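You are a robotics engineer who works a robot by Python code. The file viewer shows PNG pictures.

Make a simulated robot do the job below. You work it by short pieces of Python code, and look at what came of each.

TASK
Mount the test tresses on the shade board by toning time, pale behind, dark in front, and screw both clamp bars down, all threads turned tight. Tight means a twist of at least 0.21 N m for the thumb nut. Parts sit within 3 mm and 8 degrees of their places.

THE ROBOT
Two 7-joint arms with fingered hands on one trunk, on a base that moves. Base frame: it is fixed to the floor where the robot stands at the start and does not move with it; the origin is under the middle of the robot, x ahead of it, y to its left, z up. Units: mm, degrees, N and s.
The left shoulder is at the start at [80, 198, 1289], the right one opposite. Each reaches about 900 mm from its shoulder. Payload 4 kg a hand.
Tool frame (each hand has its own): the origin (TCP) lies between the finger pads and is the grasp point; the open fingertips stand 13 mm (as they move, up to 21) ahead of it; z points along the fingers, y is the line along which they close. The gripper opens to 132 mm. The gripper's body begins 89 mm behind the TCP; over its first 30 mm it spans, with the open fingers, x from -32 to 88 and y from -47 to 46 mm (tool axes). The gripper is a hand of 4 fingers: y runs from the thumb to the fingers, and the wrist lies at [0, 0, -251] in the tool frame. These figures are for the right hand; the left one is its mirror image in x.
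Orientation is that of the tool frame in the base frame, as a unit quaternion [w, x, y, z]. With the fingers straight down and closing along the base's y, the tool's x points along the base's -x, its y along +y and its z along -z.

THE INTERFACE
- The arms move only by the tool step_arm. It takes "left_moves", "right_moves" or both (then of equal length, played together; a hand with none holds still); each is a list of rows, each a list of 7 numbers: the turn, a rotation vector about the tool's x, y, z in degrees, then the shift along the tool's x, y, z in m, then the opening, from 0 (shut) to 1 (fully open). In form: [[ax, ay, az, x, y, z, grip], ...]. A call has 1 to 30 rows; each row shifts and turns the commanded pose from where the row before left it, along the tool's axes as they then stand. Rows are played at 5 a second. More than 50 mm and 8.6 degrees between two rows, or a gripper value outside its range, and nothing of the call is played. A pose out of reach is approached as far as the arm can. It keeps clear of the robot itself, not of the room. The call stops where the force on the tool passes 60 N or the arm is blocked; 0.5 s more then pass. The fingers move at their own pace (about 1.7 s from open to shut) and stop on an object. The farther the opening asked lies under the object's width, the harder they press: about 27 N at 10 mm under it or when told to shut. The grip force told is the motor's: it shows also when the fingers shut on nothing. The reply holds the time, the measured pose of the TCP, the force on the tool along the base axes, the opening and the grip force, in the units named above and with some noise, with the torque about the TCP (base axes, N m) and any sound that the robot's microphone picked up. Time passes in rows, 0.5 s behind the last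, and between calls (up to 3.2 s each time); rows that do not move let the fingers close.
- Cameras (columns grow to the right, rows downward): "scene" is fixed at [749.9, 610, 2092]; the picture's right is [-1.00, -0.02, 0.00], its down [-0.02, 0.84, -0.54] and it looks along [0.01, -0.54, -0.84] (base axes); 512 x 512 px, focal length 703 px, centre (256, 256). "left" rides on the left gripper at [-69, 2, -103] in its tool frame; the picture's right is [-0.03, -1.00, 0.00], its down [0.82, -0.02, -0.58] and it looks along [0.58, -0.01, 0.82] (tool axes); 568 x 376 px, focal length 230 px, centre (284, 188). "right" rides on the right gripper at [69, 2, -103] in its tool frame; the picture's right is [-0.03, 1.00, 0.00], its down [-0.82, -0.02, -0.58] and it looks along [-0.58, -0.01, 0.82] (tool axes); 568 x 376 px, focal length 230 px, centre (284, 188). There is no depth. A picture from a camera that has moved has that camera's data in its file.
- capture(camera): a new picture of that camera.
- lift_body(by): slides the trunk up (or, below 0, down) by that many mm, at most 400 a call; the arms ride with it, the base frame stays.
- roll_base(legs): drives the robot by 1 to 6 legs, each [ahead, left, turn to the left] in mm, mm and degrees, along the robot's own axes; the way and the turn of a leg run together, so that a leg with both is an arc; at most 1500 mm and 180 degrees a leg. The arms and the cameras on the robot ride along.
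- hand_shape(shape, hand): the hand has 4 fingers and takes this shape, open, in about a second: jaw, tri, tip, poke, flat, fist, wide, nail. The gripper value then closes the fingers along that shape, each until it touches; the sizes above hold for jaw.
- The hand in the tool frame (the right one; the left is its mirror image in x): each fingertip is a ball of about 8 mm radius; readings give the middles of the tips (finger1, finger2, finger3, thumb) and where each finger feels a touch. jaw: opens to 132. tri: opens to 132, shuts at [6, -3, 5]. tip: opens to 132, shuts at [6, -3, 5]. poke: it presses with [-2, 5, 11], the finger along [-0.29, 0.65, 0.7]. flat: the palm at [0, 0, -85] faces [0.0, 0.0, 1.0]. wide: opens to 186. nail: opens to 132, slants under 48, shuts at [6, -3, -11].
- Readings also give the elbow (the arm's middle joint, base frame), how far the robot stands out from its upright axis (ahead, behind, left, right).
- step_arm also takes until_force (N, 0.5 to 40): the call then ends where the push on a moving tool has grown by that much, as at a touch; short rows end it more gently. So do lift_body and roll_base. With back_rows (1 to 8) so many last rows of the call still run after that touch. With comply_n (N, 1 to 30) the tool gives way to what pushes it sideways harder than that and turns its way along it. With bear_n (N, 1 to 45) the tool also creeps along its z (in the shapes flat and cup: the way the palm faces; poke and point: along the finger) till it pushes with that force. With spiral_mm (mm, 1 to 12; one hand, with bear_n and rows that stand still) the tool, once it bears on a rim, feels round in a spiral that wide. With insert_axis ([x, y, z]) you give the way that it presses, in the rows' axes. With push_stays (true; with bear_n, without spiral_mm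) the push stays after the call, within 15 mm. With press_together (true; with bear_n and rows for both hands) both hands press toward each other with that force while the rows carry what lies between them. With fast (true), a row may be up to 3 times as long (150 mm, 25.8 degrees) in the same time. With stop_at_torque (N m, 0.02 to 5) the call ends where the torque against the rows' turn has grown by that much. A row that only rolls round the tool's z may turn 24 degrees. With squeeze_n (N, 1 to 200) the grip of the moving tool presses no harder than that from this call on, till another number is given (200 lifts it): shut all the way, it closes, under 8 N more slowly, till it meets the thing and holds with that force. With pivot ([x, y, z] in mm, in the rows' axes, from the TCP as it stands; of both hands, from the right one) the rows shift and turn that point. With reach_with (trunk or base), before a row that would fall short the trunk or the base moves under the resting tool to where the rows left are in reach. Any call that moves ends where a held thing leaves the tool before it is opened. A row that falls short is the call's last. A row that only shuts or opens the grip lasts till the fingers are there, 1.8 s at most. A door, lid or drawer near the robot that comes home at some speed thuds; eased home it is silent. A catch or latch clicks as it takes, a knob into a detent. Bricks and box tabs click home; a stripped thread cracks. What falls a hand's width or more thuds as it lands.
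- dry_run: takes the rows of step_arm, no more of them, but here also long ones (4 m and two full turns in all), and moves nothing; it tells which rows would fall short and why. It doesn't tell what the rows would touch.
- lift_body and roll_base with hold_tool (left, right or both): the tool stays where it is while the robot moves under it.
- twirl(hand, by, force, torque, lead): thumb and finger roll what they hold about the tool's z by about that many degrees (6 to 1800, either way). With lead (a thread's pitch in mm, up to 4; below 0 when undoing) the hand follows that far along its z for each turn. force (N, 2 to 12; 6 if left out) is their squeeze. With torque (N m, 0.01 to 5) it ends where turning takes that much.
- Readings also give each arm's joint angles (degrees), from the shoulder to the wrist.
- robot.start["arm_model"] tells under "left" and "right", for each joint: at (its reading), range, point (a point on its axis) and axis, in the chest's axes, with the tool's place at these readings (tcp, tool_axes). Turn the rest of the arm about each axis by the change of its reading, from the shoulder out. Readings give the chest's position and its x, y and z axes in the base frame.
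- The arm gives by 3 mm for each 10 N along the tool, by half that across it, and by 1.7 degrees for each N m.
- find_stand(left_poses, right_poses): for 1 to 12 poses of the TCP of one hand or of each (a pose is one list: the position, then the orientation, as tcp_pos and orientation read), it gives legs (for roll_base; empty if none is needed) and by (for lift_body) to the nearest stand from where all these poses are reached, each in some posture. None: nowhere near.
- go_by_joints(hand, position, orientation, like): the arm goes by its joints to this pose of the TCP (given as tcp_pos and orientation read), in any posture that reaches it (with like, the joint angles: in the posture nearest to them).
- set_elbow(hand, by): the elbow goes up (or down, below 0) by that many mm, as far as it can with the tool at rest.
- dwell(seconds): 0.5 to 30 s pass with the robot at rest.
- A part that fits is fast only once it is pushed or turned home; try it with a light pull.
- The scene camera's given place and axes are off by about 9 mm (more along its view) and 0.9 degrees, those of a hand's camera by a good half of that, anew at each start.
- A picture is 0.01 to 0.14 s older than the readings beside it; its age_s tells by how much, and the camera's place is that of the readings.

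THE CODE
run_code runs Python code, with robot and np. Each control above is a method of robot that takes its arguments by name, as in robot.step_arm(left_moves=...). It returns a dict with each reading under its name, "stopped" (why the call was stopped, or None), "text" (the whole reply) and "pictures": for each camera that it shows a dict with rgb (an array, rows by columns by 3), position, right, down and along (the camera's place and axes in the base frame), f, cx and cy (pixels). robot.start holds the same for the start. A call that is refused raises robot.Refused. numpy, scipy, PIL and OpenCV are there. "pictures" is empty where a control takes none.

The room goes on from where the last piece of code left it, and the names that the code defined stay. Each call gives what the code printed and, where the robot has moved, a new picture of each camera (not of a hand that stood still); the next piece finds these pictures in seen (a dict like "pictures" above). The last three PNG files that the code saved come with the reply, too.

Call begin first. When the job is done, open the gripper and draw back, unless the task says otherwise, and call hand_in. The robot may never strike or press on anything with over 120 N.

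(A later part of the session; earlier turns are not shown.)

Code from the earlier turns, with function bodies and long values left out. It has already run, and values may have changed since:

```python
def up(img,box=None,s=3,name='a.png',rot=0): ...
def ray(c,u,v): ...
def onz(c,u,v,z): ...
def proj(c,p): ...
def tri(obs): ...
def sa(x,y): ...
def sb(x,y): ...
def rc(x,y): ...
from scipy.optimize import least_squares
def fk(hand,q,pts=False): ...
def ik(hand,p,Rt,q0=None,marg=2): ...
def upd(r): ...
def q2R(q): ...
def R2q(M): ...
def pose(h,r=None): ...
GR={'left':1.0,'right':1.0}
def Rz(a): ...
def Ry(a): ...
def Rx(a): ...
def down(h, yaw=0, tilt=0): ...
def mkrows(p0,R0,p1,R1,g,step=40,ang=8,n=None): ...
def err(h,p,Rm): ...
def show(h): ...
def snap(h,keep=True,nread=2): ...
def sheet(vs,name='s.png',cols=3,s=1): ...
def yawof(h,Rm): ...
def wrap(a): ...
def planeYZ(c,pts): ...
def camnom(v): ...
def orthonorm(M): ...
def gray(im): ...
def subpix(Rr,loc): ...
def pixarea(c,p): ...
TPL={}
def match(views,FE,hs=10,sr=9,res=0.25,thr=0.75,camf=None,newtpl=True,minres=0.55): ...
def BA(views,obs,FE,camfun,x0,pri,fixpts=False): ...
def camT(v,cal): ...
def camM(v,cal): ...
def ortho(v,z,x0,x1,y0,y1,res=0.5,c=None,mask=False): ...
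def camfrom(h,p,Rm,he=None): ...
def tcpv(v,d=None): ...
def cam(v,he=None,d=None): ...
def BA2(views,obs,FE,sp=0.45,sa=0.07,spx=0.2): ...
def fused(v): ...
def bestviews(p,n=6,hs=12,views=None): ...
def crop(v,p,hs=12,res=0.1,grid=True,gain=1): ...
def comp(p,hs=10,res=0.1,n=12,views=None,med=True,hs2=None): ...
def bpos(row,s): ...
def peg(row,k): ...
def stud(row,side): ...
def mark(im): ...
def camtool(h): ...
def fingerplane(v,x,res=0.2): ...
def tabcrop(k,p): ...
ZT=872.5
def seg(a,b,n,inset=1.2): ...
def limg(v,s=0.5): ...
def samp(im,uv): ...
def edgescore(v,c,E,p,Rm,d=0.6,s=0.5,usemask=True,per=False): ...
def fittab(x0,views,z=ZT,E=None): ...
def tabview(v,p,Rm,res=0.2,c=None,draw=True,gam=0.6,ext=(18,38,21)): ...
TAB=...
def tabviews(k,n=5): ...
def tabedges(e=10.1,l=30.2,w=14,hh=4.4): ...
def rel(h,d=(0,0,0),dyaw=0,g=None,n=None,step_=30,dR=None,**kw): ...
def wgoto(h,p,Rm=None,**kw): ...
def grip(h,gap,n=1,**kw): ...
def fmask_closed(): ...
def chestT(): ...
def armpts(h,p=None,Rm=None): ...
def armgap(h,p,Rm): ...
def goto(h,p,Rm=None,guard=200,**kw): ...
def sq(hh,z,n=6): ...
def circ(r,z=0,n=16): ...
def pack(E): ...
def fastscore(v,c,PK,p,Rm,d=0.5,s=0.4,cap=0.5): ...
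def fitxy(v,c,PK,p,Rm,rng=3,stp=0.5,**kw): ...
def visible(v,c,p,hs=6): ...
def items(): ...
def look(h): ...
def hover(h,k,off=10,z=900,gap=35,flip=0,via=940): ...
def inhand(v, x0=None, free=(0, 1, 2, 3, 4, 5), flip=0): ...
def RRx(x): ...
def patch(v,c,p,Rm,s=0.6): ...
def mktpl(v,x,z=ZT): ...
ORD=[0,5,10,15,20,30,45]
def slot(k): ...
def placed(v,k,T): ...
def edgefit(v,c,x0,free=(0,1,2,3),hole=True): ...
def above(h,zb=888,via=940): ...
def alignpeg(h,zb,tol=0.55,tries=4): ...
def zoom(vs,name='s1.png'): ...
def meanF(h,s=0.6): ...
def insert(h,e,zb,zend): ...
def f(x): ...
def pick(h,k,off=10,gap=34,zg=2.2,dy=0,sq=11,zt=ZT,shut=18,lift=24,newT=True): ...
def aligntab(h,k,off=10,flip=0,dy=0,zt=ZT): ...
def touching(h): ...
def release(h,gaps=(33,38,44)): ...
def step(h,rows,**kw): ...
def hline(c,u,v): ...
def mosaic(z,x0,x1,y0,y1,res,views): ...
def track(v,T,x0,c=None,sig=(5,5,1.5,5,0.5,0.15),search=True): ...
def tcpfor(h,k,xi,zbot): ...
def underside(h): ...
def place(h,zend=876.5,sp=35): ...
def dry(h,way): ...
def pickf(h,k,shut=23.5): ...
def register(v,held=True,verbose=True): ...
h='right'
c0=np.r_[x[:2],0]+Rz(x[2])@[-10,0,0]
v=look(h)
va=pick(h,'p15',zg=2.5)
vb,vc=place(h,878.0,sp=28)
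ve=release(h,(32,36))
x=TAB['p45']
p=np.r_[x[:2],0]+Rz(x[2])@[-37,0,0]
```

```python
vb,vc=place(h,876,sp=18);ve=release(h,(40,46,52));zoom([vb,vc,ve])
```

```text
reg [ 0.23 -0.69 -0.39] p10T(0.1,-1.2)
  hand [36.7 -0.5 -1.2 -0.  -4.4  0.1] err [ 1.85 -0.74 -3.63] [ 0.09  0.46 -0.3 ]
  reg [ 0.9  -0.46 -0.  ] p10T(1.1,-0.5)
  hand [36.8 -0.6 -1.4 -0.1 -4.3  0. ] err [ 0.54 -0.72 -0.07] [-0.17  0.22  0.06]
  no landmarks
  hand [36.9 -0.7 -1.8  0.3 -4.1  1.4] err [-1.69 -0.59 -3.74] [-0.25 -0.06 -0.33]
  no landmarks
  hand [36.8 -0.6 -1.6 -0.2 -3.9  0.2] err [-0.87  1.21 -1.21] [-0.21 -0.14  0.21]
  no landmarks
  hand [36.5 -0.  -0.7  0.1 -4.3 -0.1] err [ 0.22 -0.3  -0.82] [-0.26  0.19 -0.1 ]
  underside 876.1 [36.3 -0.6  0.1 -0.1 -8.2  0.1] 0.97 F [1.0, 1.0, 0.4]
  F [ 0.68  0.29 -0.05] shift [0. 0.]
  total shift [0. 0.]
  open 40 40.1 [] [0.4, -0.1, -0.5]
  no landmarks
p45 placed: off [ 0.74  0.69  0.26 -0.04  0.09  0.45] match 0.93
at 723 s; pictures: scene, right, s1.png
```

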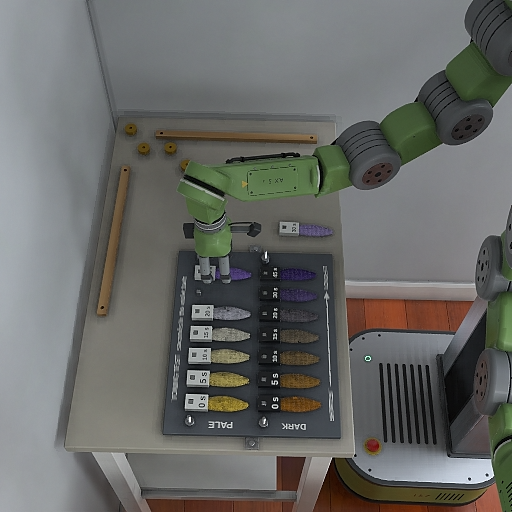

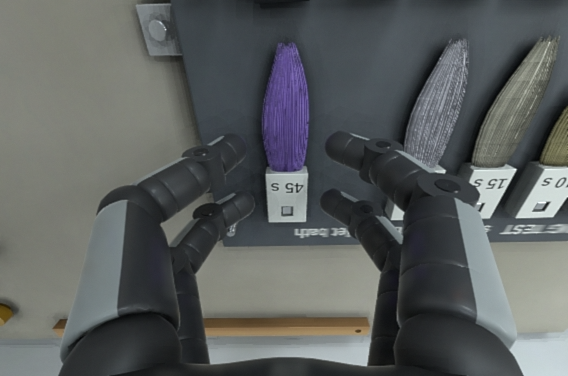

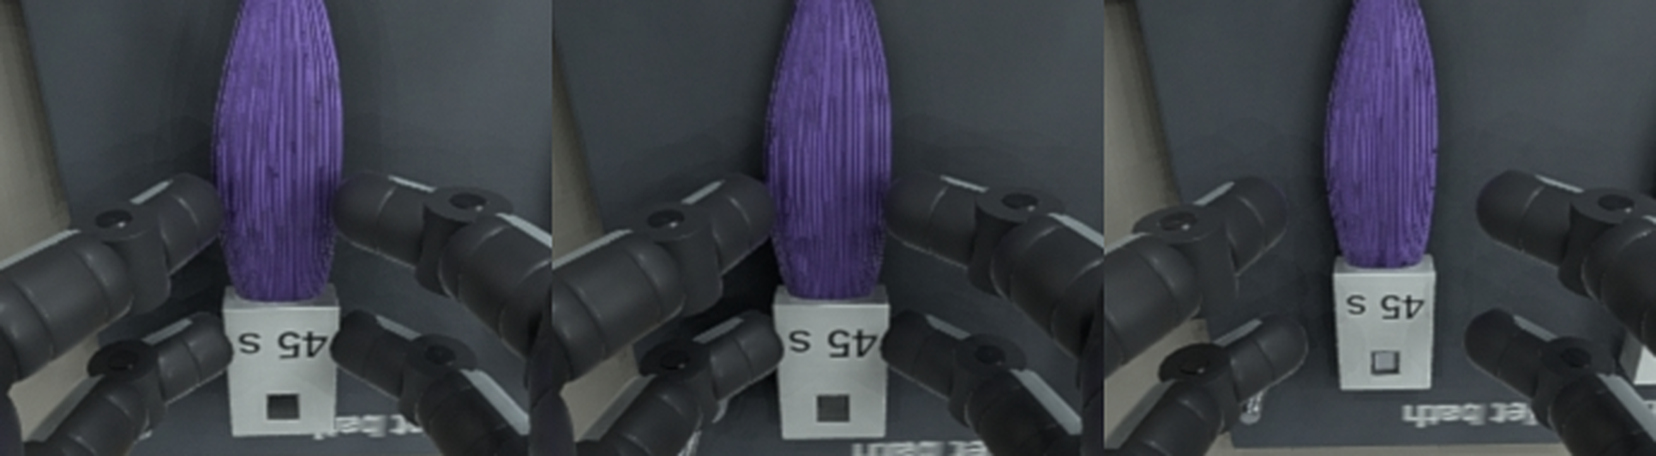

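```python
TAB['p30']=TAB['p30']+[-1.3,-0.5,0]
va=pick(h,'p30',zg=2.5);show(h);vb,vc=place(h,878.0,sp=28);ve=release(h,(32,36));zoom([va,vc,ve])
```

```text
p30 map diff [ 0.2 -1.   0.1] move [1.01 1.32 0.  ] 0.04 z 899.5 tilt [ 0.09 -0.18 -0.  ]
p30 map diff [ 0.  -0.3  0.2] move [ 0.19 -0.36  0.  ] 0.11 z 889.0 tilt [ 0.09 -0.17  0.  ]
  before grip [ 9.8  -0.06 -2.97  0.02 -0.02 -0.  ] 0.983 z 875.8
  before grip [ 9.96 -0.03 -2.43 -0.07 -0.14 -0.03] 0.983
  gap 25.1 10.6 [[18.0, 12.9, 4.8], [-17.9, 14.1, 4.6], [-17.8, -14.1, 4.2], [17.4, -13.4, 5.5]]
  held [ 9.81 -0.46 -1.45 -0.39 -0.35 -0.05] 0.97 gap 25.0 10.8
right [693.1, -259.9, 900.7] [-0.001, 0.007, 1.0, -0.001] F [-0.6, -0.3, 0.2] T [0.0, 0.0, -0.01] gap 25.0 10.8 q [-10.0, -23.0, 46.5, 89.6, 118.9, 149.2, 39.9]
  reg [ 0.26 -0.19  0.3 ] p10T(0.6,0.2)
  hand [ 9.6 -0.5 -1.4 -0.4  0.2 -0. ] err [ 1.76  0.86 -5.94] [-0.06  0.03 -0.2 ]
  reg [ 0.45 -0.45 -0.03] p10T(0.6,-0.5)
  hand [ 9.6 -0.5 -1.4 -0.4  0.1 -0. ] err [ 1.15  1.31 -0.84] [-0.05  0.03 -0.14]
  reg [ 0.46 -0.23  0.4 ] p10T(0.9,0.3)
  hand [ 9.7 -0.5 -1.4 -0.4  0.2 -0. ] err [-0.31 -0.19  0.52] [-0.05  0.06 -0.16]
  underside 876.8 [ 9.5 -0.5 -1.4 -0.5  0.8 -0. ] 0.95 F [-0.9, -0.2, 0.1]
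  F [-0.64 -0.27 -0.47] shift [-0. -0.]
  total shift [0. 0.]
  open 32 30.6 [(1, [-18.3, 31.9, 7.6])] [-0.4, -1.2, 0.2]
  reg [-0.16 -0.02  0.15] p10T(-0.1,0.2)
p30 placed: off [-0.88  0.46  0.87  0.48  0.45  0.2 ] match 0.92
at 749 s; pictures: scene, right, s1.png
```

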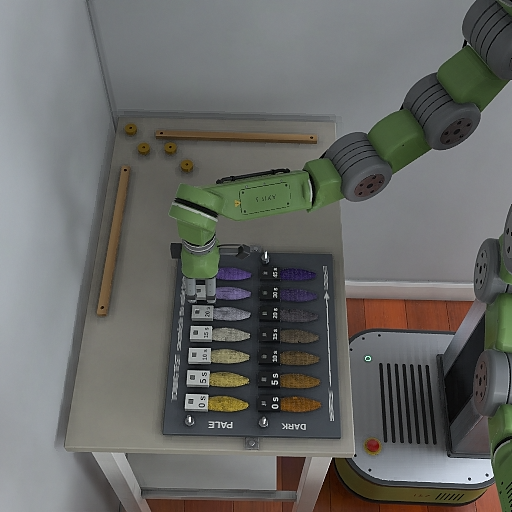

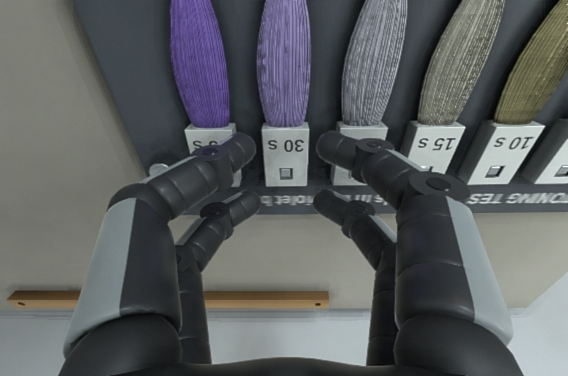

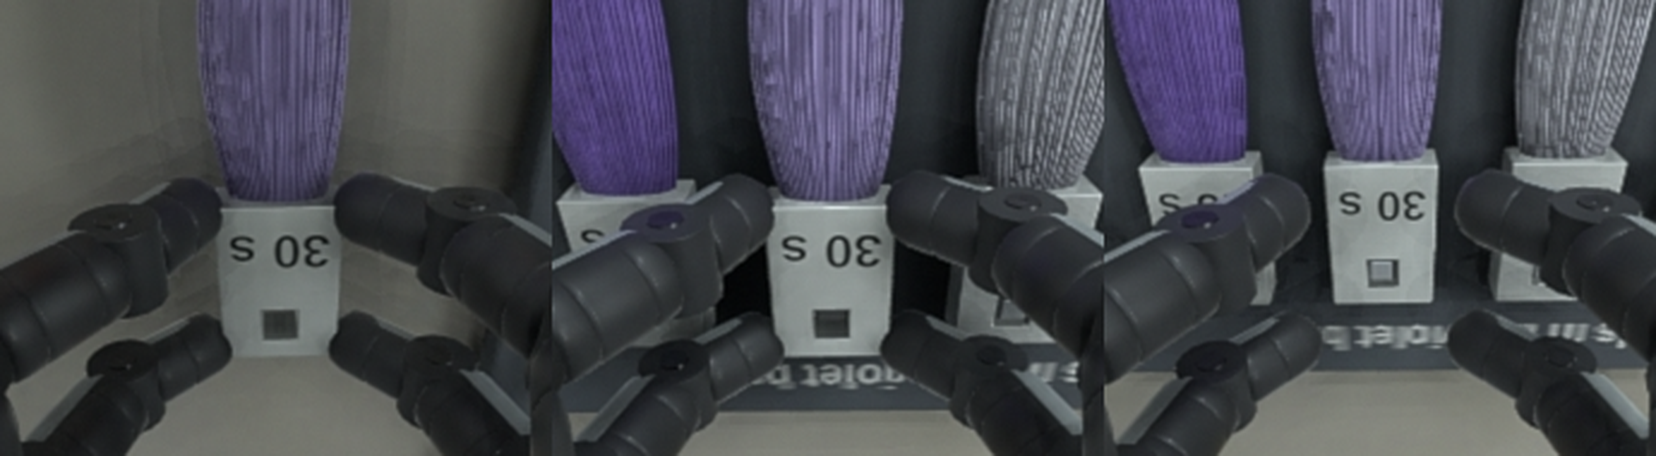

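```python
rel(h,[0,0,40]);wgoto(h,[760,-200,975],down(h,0))
r=upd(robot.roll_base(legs=[[112,0,0]]));r=upd(robot.lift_body(by=1305-r['chest position'][2]));print(r['robot x, y, heading'],r['chest position'],r['right_tcp_pos'],r['left_tcp_pos'])
CV=[]
for p,yw in [((915,-90,940),0),((915,10,940),0),((880,100,940),0),((830,100,940),0),((830,0,940),0),((830,-100,940),0),((780,-110,940),0),((780,0,940),0),((775,100,940),0),((715,90,940),0),((715,0,940),0),((730,-90,940),0)]:
    r=wgoto(h,p,down(h,yw),g=34/132);CV.append(look(h))
sheet(CV,'s1.png',3)
```

```text
[400.8, -122.6, 0.2] [399.8, -120.8, 1307.6] [872.1, -201.3, 913.1] [526.3, 487.7, 950.4]
at 774 s; pictures: scene, right, left, s1.png
```

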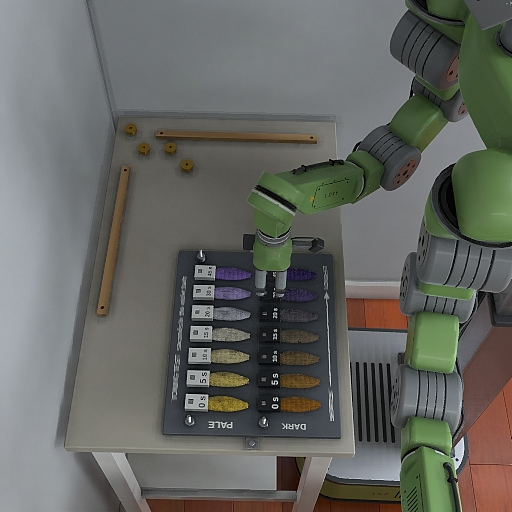

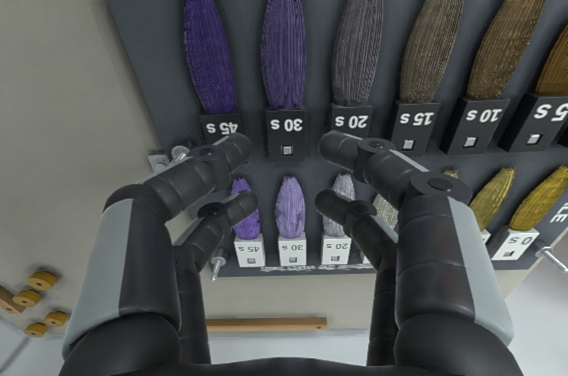

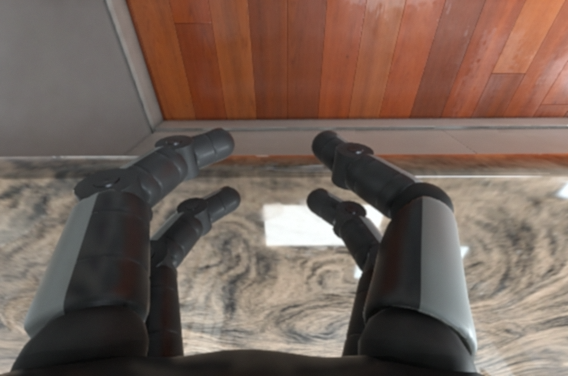

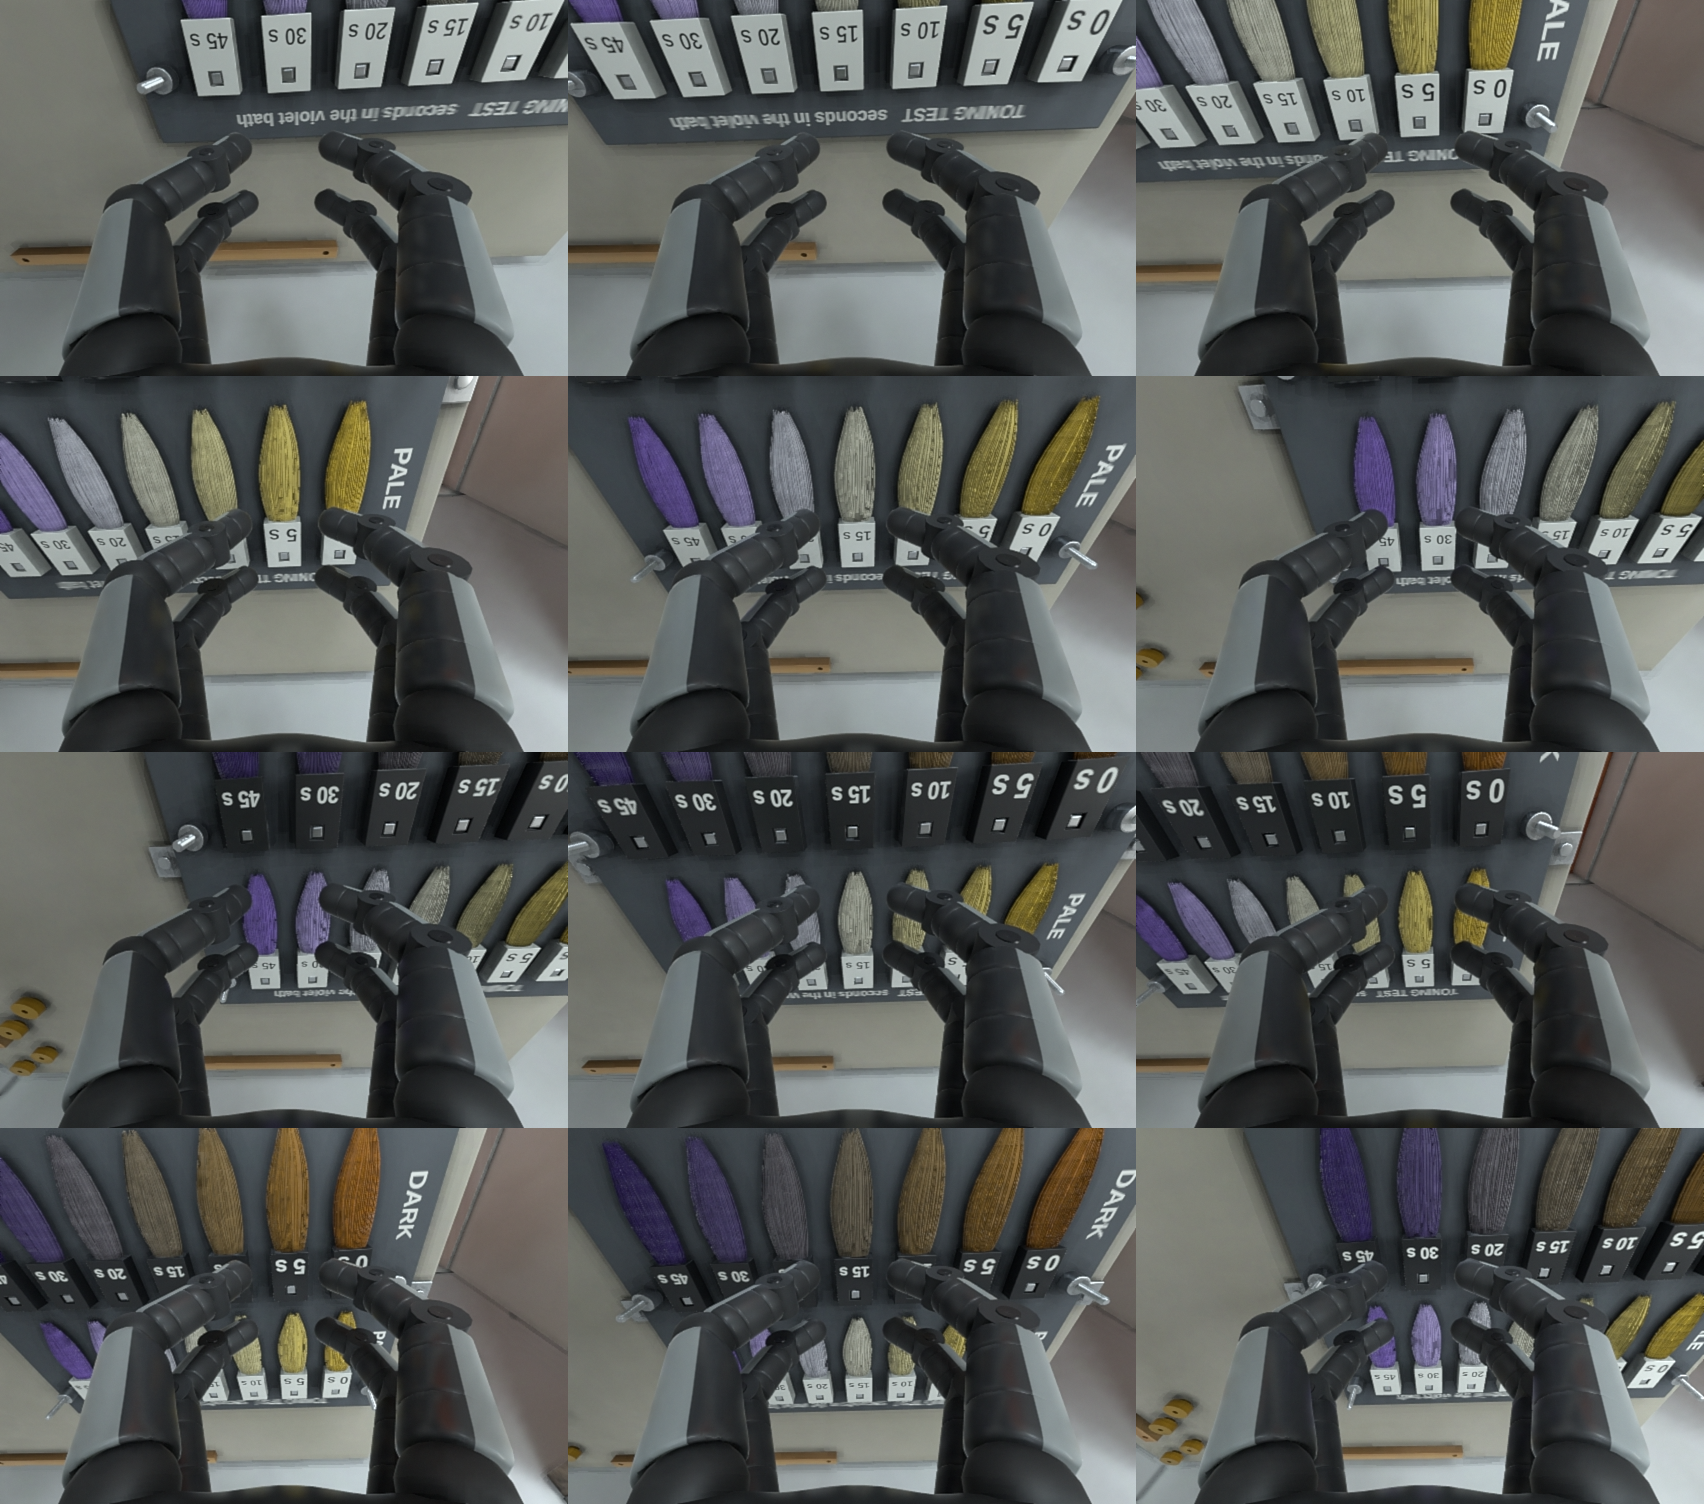

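```python
goto('left',(520,490,985),down('left',90))
ALLK=[r_+str(t) for r_ in 'pd' for t in ORD]
F2={k:peg(*slot(k))+[-20,0,1.5] for k in ALLK}
F2.update({'t%d'%i:np.array([901-y*0.021,y,872.35]) for i,y in enumerate([-110,-80,-50,-20,10,40,70,100,125])})
F2.update({'w1':np.array([810,186,872.35]),'w2':np.array([680,184,872.35])})
def BA3(views,obs,FE,sp=0.5,sa=0.07,spx=0.2):
    ks=sorted({o[0] for o in obs if sum(1 for b in obs if b[0]==o[0])>=2});obs=[o for o in obs if o[0] in ks]
    vi=sorted({o[1] for o in obs});nv=len(vi);vix={i:j for j,i in enumerate(vi)};kx={k:j for j,k in enumerate(ks)}
    x0=np.r_[np.concatenate([views[i].get('d',np.zeros(6)) for i in vi]),np.concatenate([FE[k] for k in ks])];dp=np.tile([1/sp]*3+[1/sa]*3,nv)
    def f(x):
        D=x[:6*nv].reshape(-1,6);pts=x[6*nv:].reshape(-1,3);cs={i:cam(views[i],None,D[vix[i]]) for i in vi}
        e=np.concatenate([proj(cs[i],pts[kx[k]])-uv for k,i,uv,_ in obs])/spx
        return np.r_[np.sign(e)*np.sqrt(8*(np.sqrt(1+e**2/4)-1)),D.ravel()*dp]
    x=least_squares(f,x0,x_scale='jac',max_nfev=25).x
    for i in vi: views[i]['d']=x[:6*nv].reshape(-1,6)[vix[i]]
    FE.update(dict(zip(ks,x[6*nv:].reshape(-1,3))));return ks,obs
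for it in range(2):
    obs,dbg=match(CV,F2,hs=8,sr=4,minres=0.6);ks,obs=BA3(CV,obs,F2)
for k in ks: print(k,F2[k].round(1),sum(o[0]==k for o in obs))
im=mosaic(884.6,600,930,-200,215,0.33,CV);up(im,None,1,'s1.png')
```

```text
d0 [714.  139.9 884.4] 3
d10 [715.   48.3 884.4] 3
d15 [716.    2.5 884.4] 5
d20 [716.9 -43.3 884.4] 4
d30 [716.8 -90.3 884.4] 4
d45 [ 717.8 -136.4  884.3] 3
d5 [715.   93.7 884.4] 3
p0 [845.2 143.6 884.2] 4
p10 [847.1  51.4 884.3] 4
p15 [848.1   5.4 884.3] 5
p20 [848.6 -42.1 884.3] 4
p30 [849.6 -87.8 884.3] 5
p45 [ 850.6 -133.4  884.3] 5
p5 [846.2  97.4 884.2] 7
t0 [ 902.9 -110.3  872.3] 6
t1 [902.1 -80.7 872.3] 4
t2 [902.2 -49.7 872.3] 3
t3 [900.8 -21.2 872.4] 2
t4 [901.   10.3 872.3] 4
t5 [899.5  38.5 872.3] 3
t6 [899.8  70.5 872.2] 3
t7 [899.2 100.4 872.3] 6
t8 [898.7 125.4 872.4] 3
w1 [810.  185.7 872.5] 4
at 774 s; pictures: scene, left, s1.png
```

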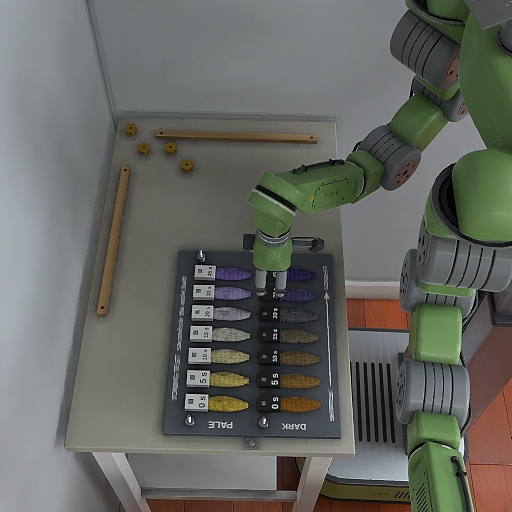

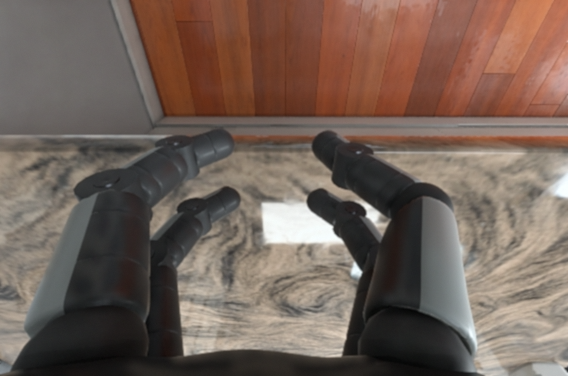

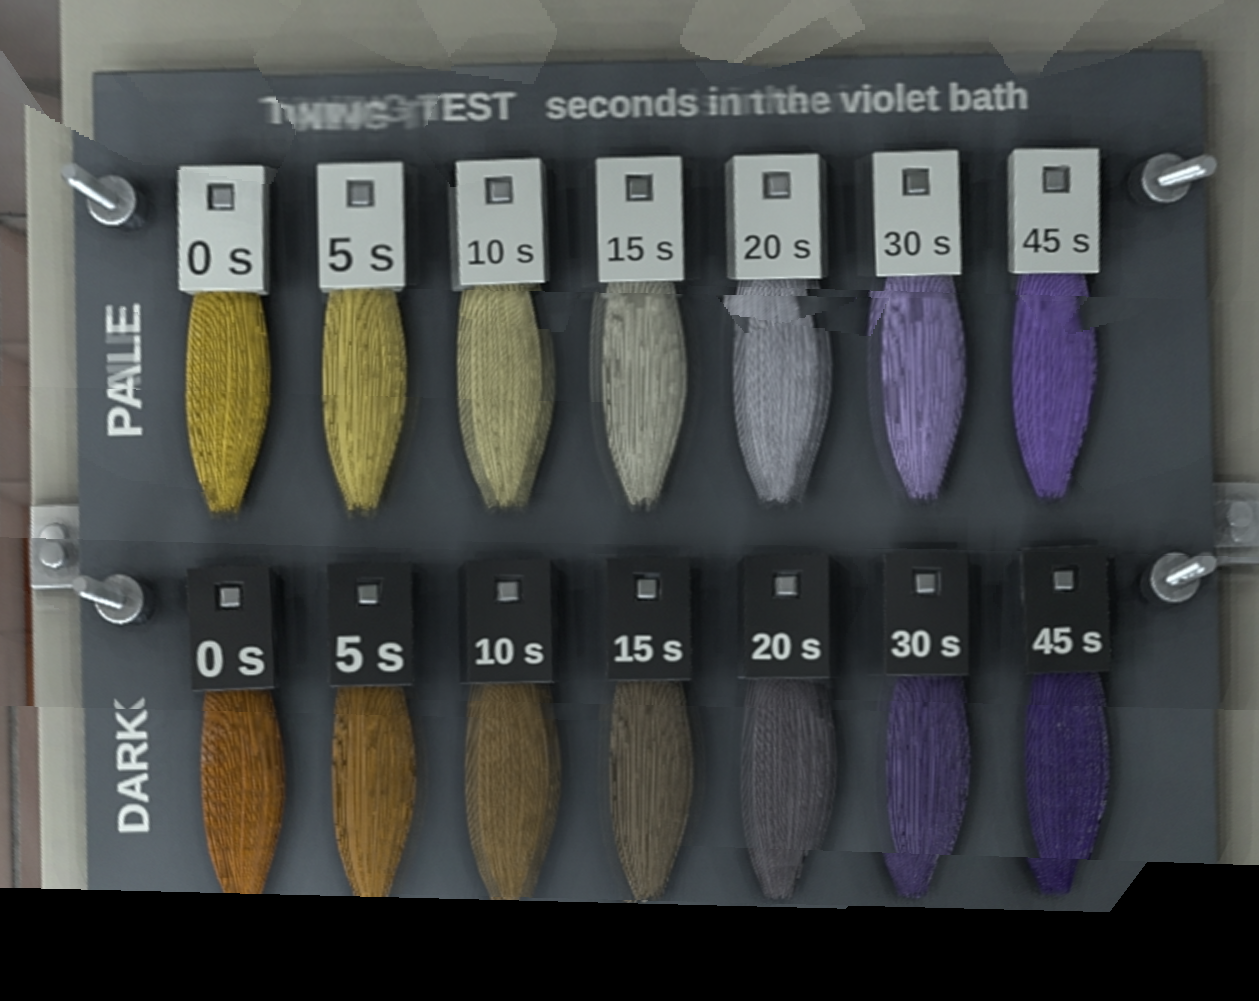

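```python
LM={k:F2[k].copy() for k in ks};LTPL={k:TPL[k] for k in ks}
def handpts(h,gap):
    s=1 if h=='right' else -1;g=gap/2+7.5;pts=[]
    for x in (-18,18):
        for sy in (-1,1):
            pts+=[((x,sy*g,5),8.5),((x,sy*(g+15.5),-12.5),10),((x,sy*(g*0.8+28),-45),12),((x,sy*36,-90),13)]
    for x in (-25,25):
        for y in (-37,37): pts+=[((x,y,-100),11),((x,y,-170),13)]
    pts+=[((s*75,0,-110),28),((-s*45,0,-135),25),((0,0,-200),48),((0,0,-255),62)]
    return np.array([p for p,r in pts],float),np.array([r for p,r in pts])
def wallgap(h,p,Rm,gap):
    q,r=handpts(h,gap);w=q@Rm.T+p
    return round((1108-w[:,0]-r).min()),round((w[:,1]-r+570).min()),round((w[:,2]-r).min(),1)
Rd=Rx(-17)@down(h,0);tipo=Rd@[0,8.5,5];print(tipo)
p1=np.array([782,-515,871+8.3])-tipo;print(p1,wallgap(h,p1,Rd,2))
r=upd(robot.lift_body(by=40))
wgoto(h,[800,-300,950],down(h,0));wgoto(h,[810,-440,945],down(h,0),g=34/132);v=look(h);va=v
dry(h,[(p1+[0,0,40],Rd),(p1,Rd),(p1+[6,52,0],Rz(-13)@Rd),(p1+[6,52,40],Rz(-13)@Rd)])
im=ortho(v,871,730,1080,-570,-400,0.4)
for y in range(-560,-400,10): im[::6,int((-400-y)/0.4)]=(255,0,0) if y%50==0 else (0,255,0)
up(im,None,1.2,'s1.png')
```

```text
[ 0.          6.6667319  -7.26668327]
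[ 782.         -521.6667319   886.56668327] (256, 16, np.float64(870.8))
4 every row is in reach
at 780 s; pictures: scene, right, left, s1.png
```

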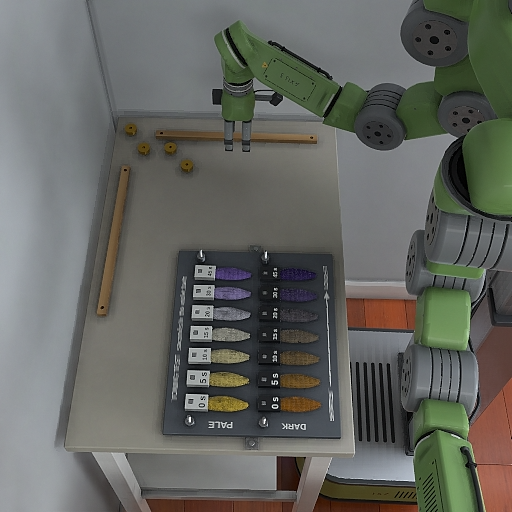

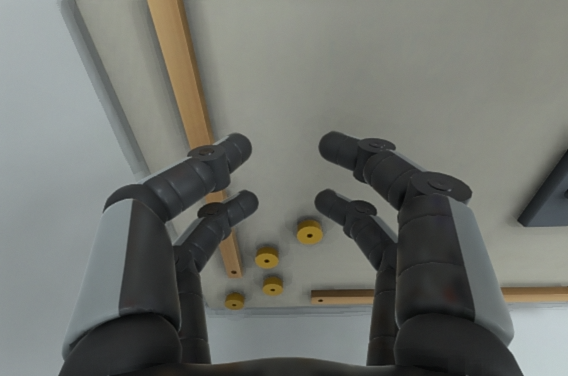

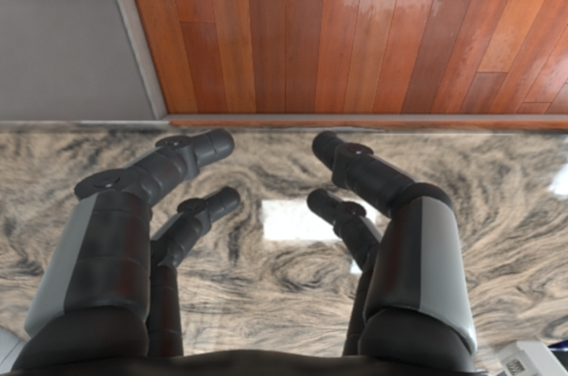

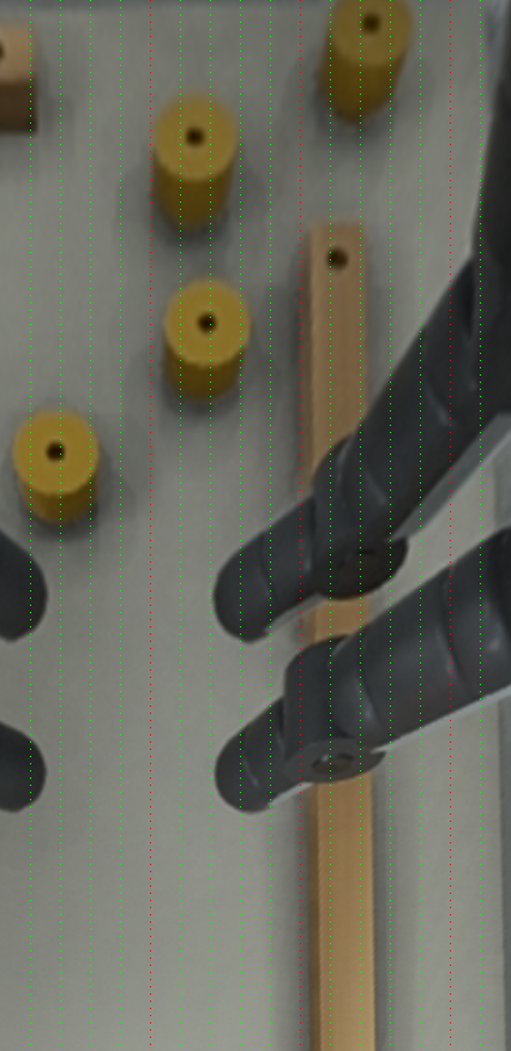

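```python
wgoto(h,[800,-470,925],Rd,g=2/132,step_=20);grip(h,2,2);wgoto(h,p1+[0,0,9],Rd,step_=12);v=look(h);p,Rm=tcpv(v);print(p-p1)
r=rel(h,np.r_[(p1-p)[:2]*0.8,-13],n=13,until_force=2.5);show(h);print(touching(h),tcpv(look(h))[0])
assert r['stopped']
r=rel(h,[5,56,0],dR=Rz(-13),n=14,bear_n=4);show(h);print(touching(h))
rel(h,[0,5,35],step_=15);wgoto(h,[815,-440,945],down(h,-13),g=34/132);v=look(h);up(v['rgb'],None,2,'s1.png')
```

```text
[-0.69972844 -0.23814047  9.07143355]
STOPPED stopped in row 11 (right hand): the force on the tool changed by as much as was asked; the commanded pose now lies on the row's line, as far along as the tool got
right [783.6, -521.7, 886.4] [0.0, 0.0, 0.989, -0.149] F [0.7, 0.4, 0.9] T [-0.02, 0.01, 0.01] gap 0.1 10.8 q [23.1, -30.8, 58.8, 74.8, 124.5, 117.7, 24.7]
[] [ 782.96648627 -521.26709511  886.81608428]
right [789.1, -469.6, 875.1] [-0.016, 0.112, 0.982, -0.148] F [-0.3, 0.0, -0.1] T [0.0, -0.02, 0.0] gap 0.1 11.3 q [13.8, -29.1, 56.6, 73.7, 118.8, 125.1, 42.0]
[]
at 793 s; pictures: scene, right, s1.png
```

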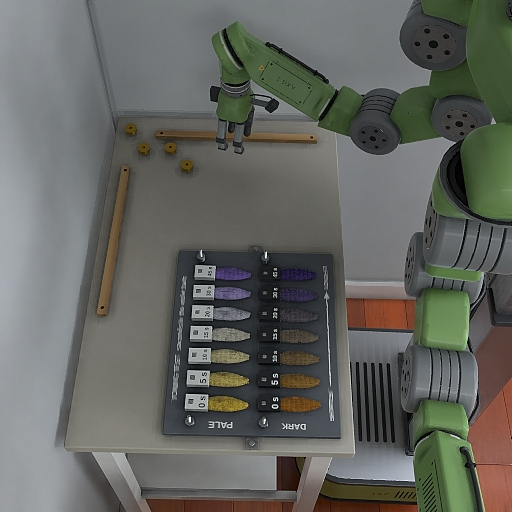

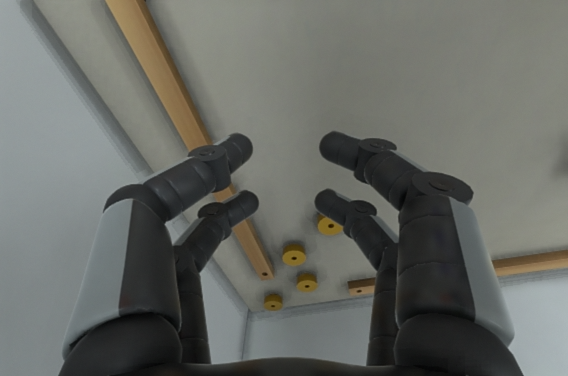

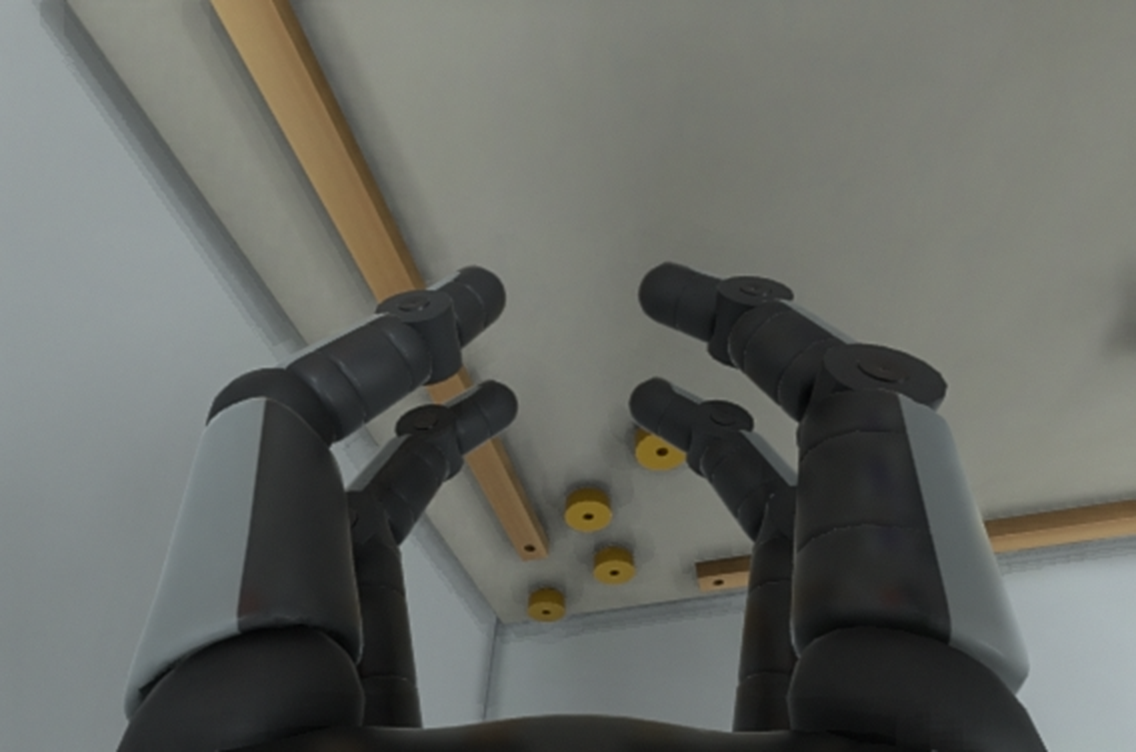

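```python
wgoto(h,[800,-470,925],Rd,g=4/132,step_=20);grip(h,4,2);p1b=p1+[0,-2,0];wgoto(h,p1b+[0,0,9],Rd,step_=12);v=look(h);p,Rm=tcpv(v);print(p-p1b)
r=rel(h,np.r_[(p1b-p)[:2]*0.8,-13],n=13,until_force=2.5);assert r['stopped']
p0,R0=pose(h);g=GR[h]
r=step(h,[[0,0,0,0,0,0,g]]*6+mkrows(p0,R0,p0+[0.5,12,0],Rz(-3)@R0,g,n=10),bear_n=5);show(h);print(touching(h));v=look(h);up(v['rgb'],None,2,'s1.png')
```

```text
[ 0.66155443 -1.24770624  8.69474328]
STOPPED stopped in row 11 (right hand): the force on the tool changed by as much as was asked; the commanded pose now lies on the row's line, as far along as the tool got
right [784.4, -514.6, 888.2] [-0.001, 0.029, 0.989, -0.148] F [0.1, -1.3, 6.6] T [-0.01, 0.03, 0.03] gap 4.5 0.1 q [21.7, -29.8, 57.1, 76.2, 122.8, 120.2, 27.8]
[(0, [20.5, 7.8, 13.6]), (1, [-15.8, 7.7, 14.2])]
at 805 s; pictures: scene, right, s1.png
```

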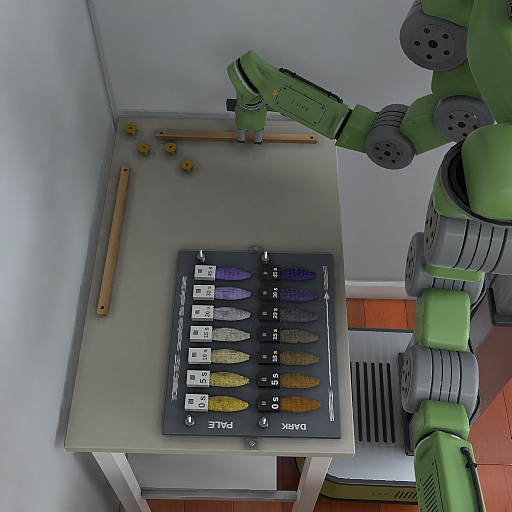

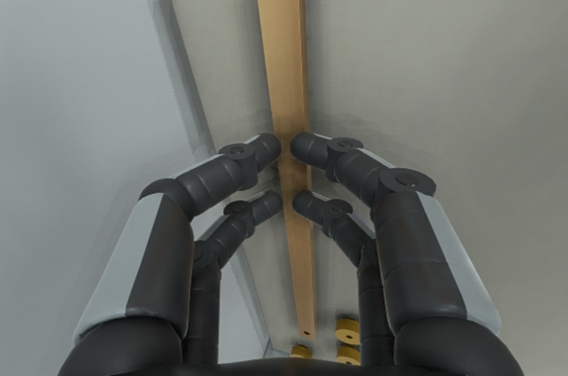

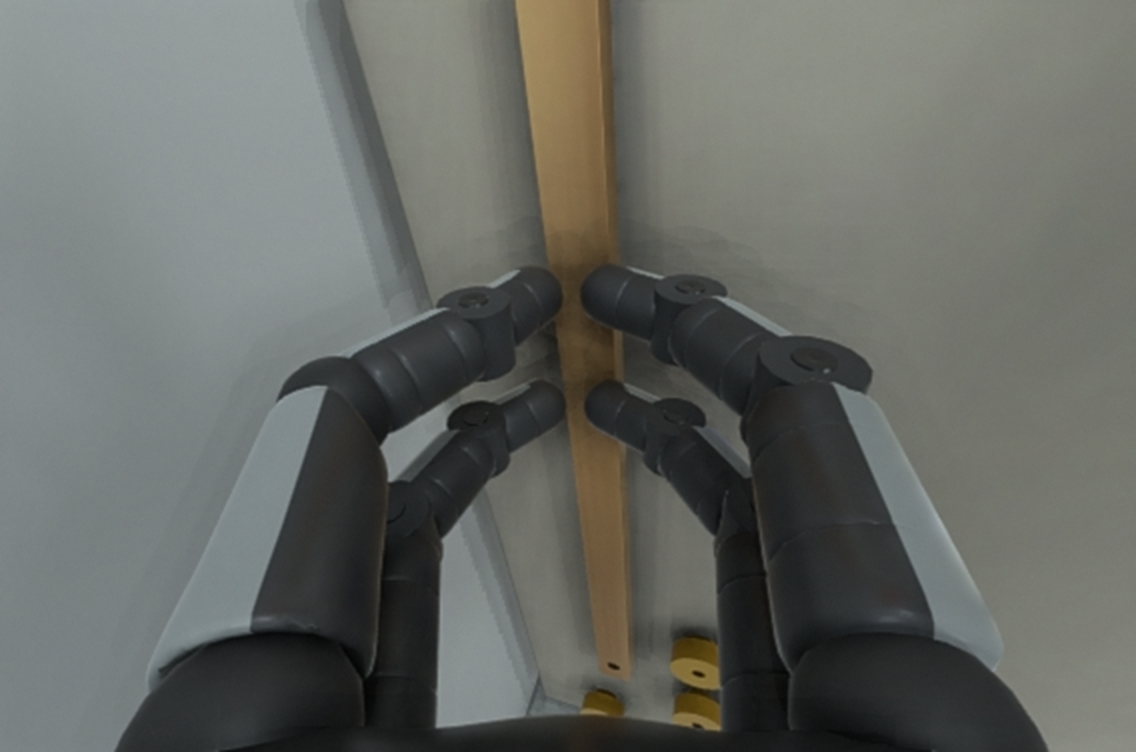

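```python
rel(h,[0,4,30],step_=10);wgoto(h,[800,-470,925],down(h,0),g=26/132,step_=20);v=look(h)
def baredges(v,xs,y0,z=871,axis='x'):
    # colour profile across the bar
    out=[]
    for x in xs:
        t=np.arange(y0-25,y0+25,0.2);pts=np.c_[np.full_like(t,x),t,np.full_like(t,z)] if axis=='x' else np.c_[t,np.full_like(t,x),np.full_like(t,z)]
        col=samp(v['rgb'].astype(float),proj(cam(v),pts));o=(col[:,0]-col[:,2])/(col.sum(1)+1);m=np.where(o>0.5*(o.max()+np.median(o[:20])))[0];out.append((x,t[m[0]].round(1),t[m[-1]].round(1)))
    return out
print(baredges(v,[750,780,960,980],-515))
Rd=Rx(-11)@down(h,0);ye=baredges(v,[780],-515)[0][1]
p1=np.array([790,ye-8.3,860.4+16.8])-Rd@[0,-20.5,5];print(p1,wallgap(h,p1,Rd,26),Rd@[0,20.5,5]+p1)
wgoto(h,p1+[0,0,22],Rd,step_=12);v=look(h);p,Rm=tcpv(v);print(p-p1)
r=rel(h,np.r_[(p1-p)[:2]*0.8,(p1-p)[2]],n=11,until_force=2.5);show(h);print(touching(h));v=look(h);print(tcpv(v)[0]-p1);up(v['rgb'],None,2,'s1.png')
```

```text
[(750, np.float64(-525.6), np.float64(-505.6)), (780, np.float64(-525.0), np.float64(-505.2)), (960, np.float64(-522.4), np.float64(-502.6)), (980, np.float64(-522.4), np.float64(-502.0))]
[ 790.         -512.22259776  878.19655151] (248, 11, np.float64(860.9)) [ 790.         -493.05328548  869.37683119]
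[-0.71825355  1.44562852 21.17861524]
right [789.8, -512.1, 878.7] [-0.003, 0.0, 0.995, -0.096] F [0.6, 0.6, 0.3] T [0.01, 0.03, 0.03] gap 26.2 0.0 q [25.0, -26.6, 56.1, 73.6, 127.6, 122.2, 21.0]
[]
[-1.11011088  1.23499171  0.89207844]
at 812 s; pictures: scene, right, s1.png
```

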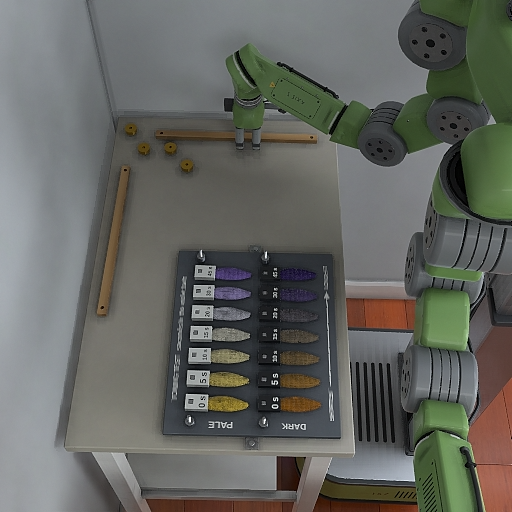

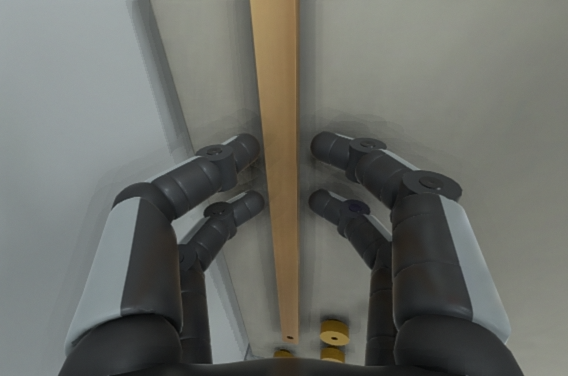

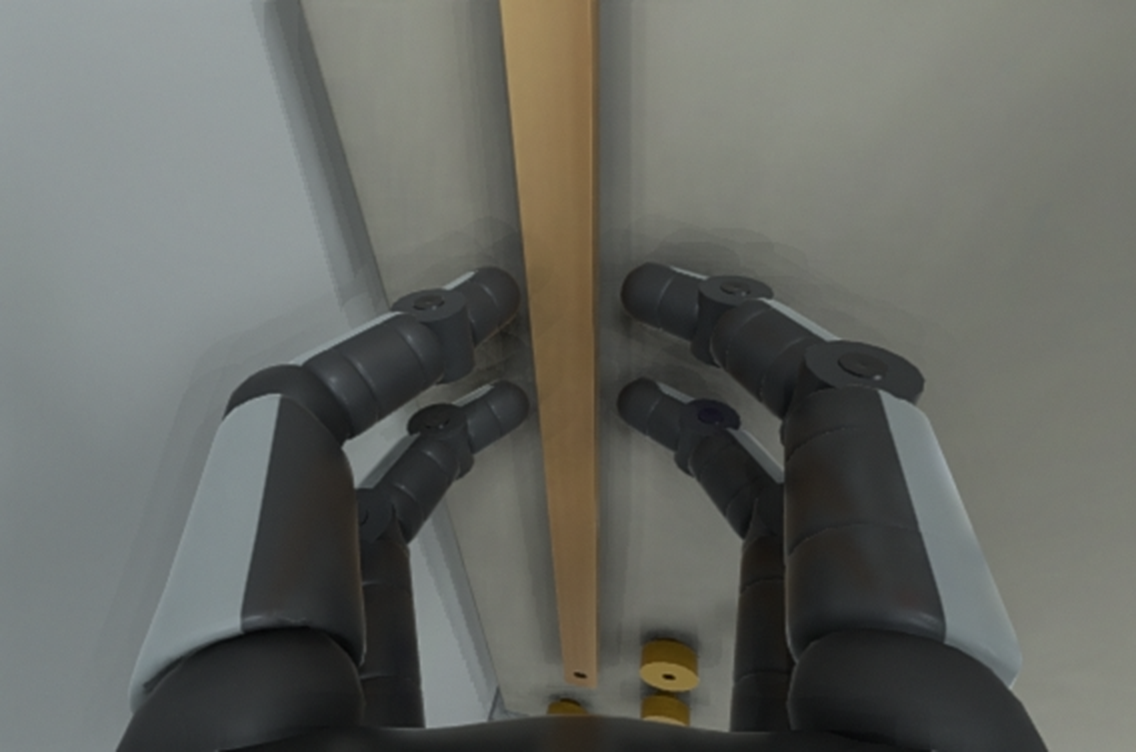

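```python
r=rel(h,[0,1,-2.2],dR=Rx(3),n=4,until_force=3);print(touching(h))
r=rel(h,[1,18,-1.4],dR=Rz(-4)@Rx(4),n=9,until_force=4);print(touching(h));show(h);va=look(h)
r=rel(h,[4,30,0],dR=Rz(-8),n=12,until_force=4);print(touching(h));show(h);vb=look(h);sheet([va,vb],'s1.png',2,1.4)
```

```text
[(1, [-21.4, 20.6, 13.7])]
[]
right [793.5, -494.5, 876.9] [-0.005, 0.032, 0.999, -0.037] F [-0.2, -0.9, 0.2] T [0.01, 0.01, -0.04] gap 26.1 0.0 q [26.6, -25.1, 56.4, 71.7, 130.7, 127.2, 21.1]
[(1, [-21.5, 20.4, 13.6])]
right [796.3, -464.1, 875.8] [-0.008, 0.102, 0.994, -0.035] F [0.2, -0.6, 1.0] T [-0.05, -0.01, 0.0] gap 26.1 0.1 q [22.0, -25.8, 55.2, 74.1, 129.2, 129.5, 32.2]
at 819 s; pictures: scene, right, s1.png
```

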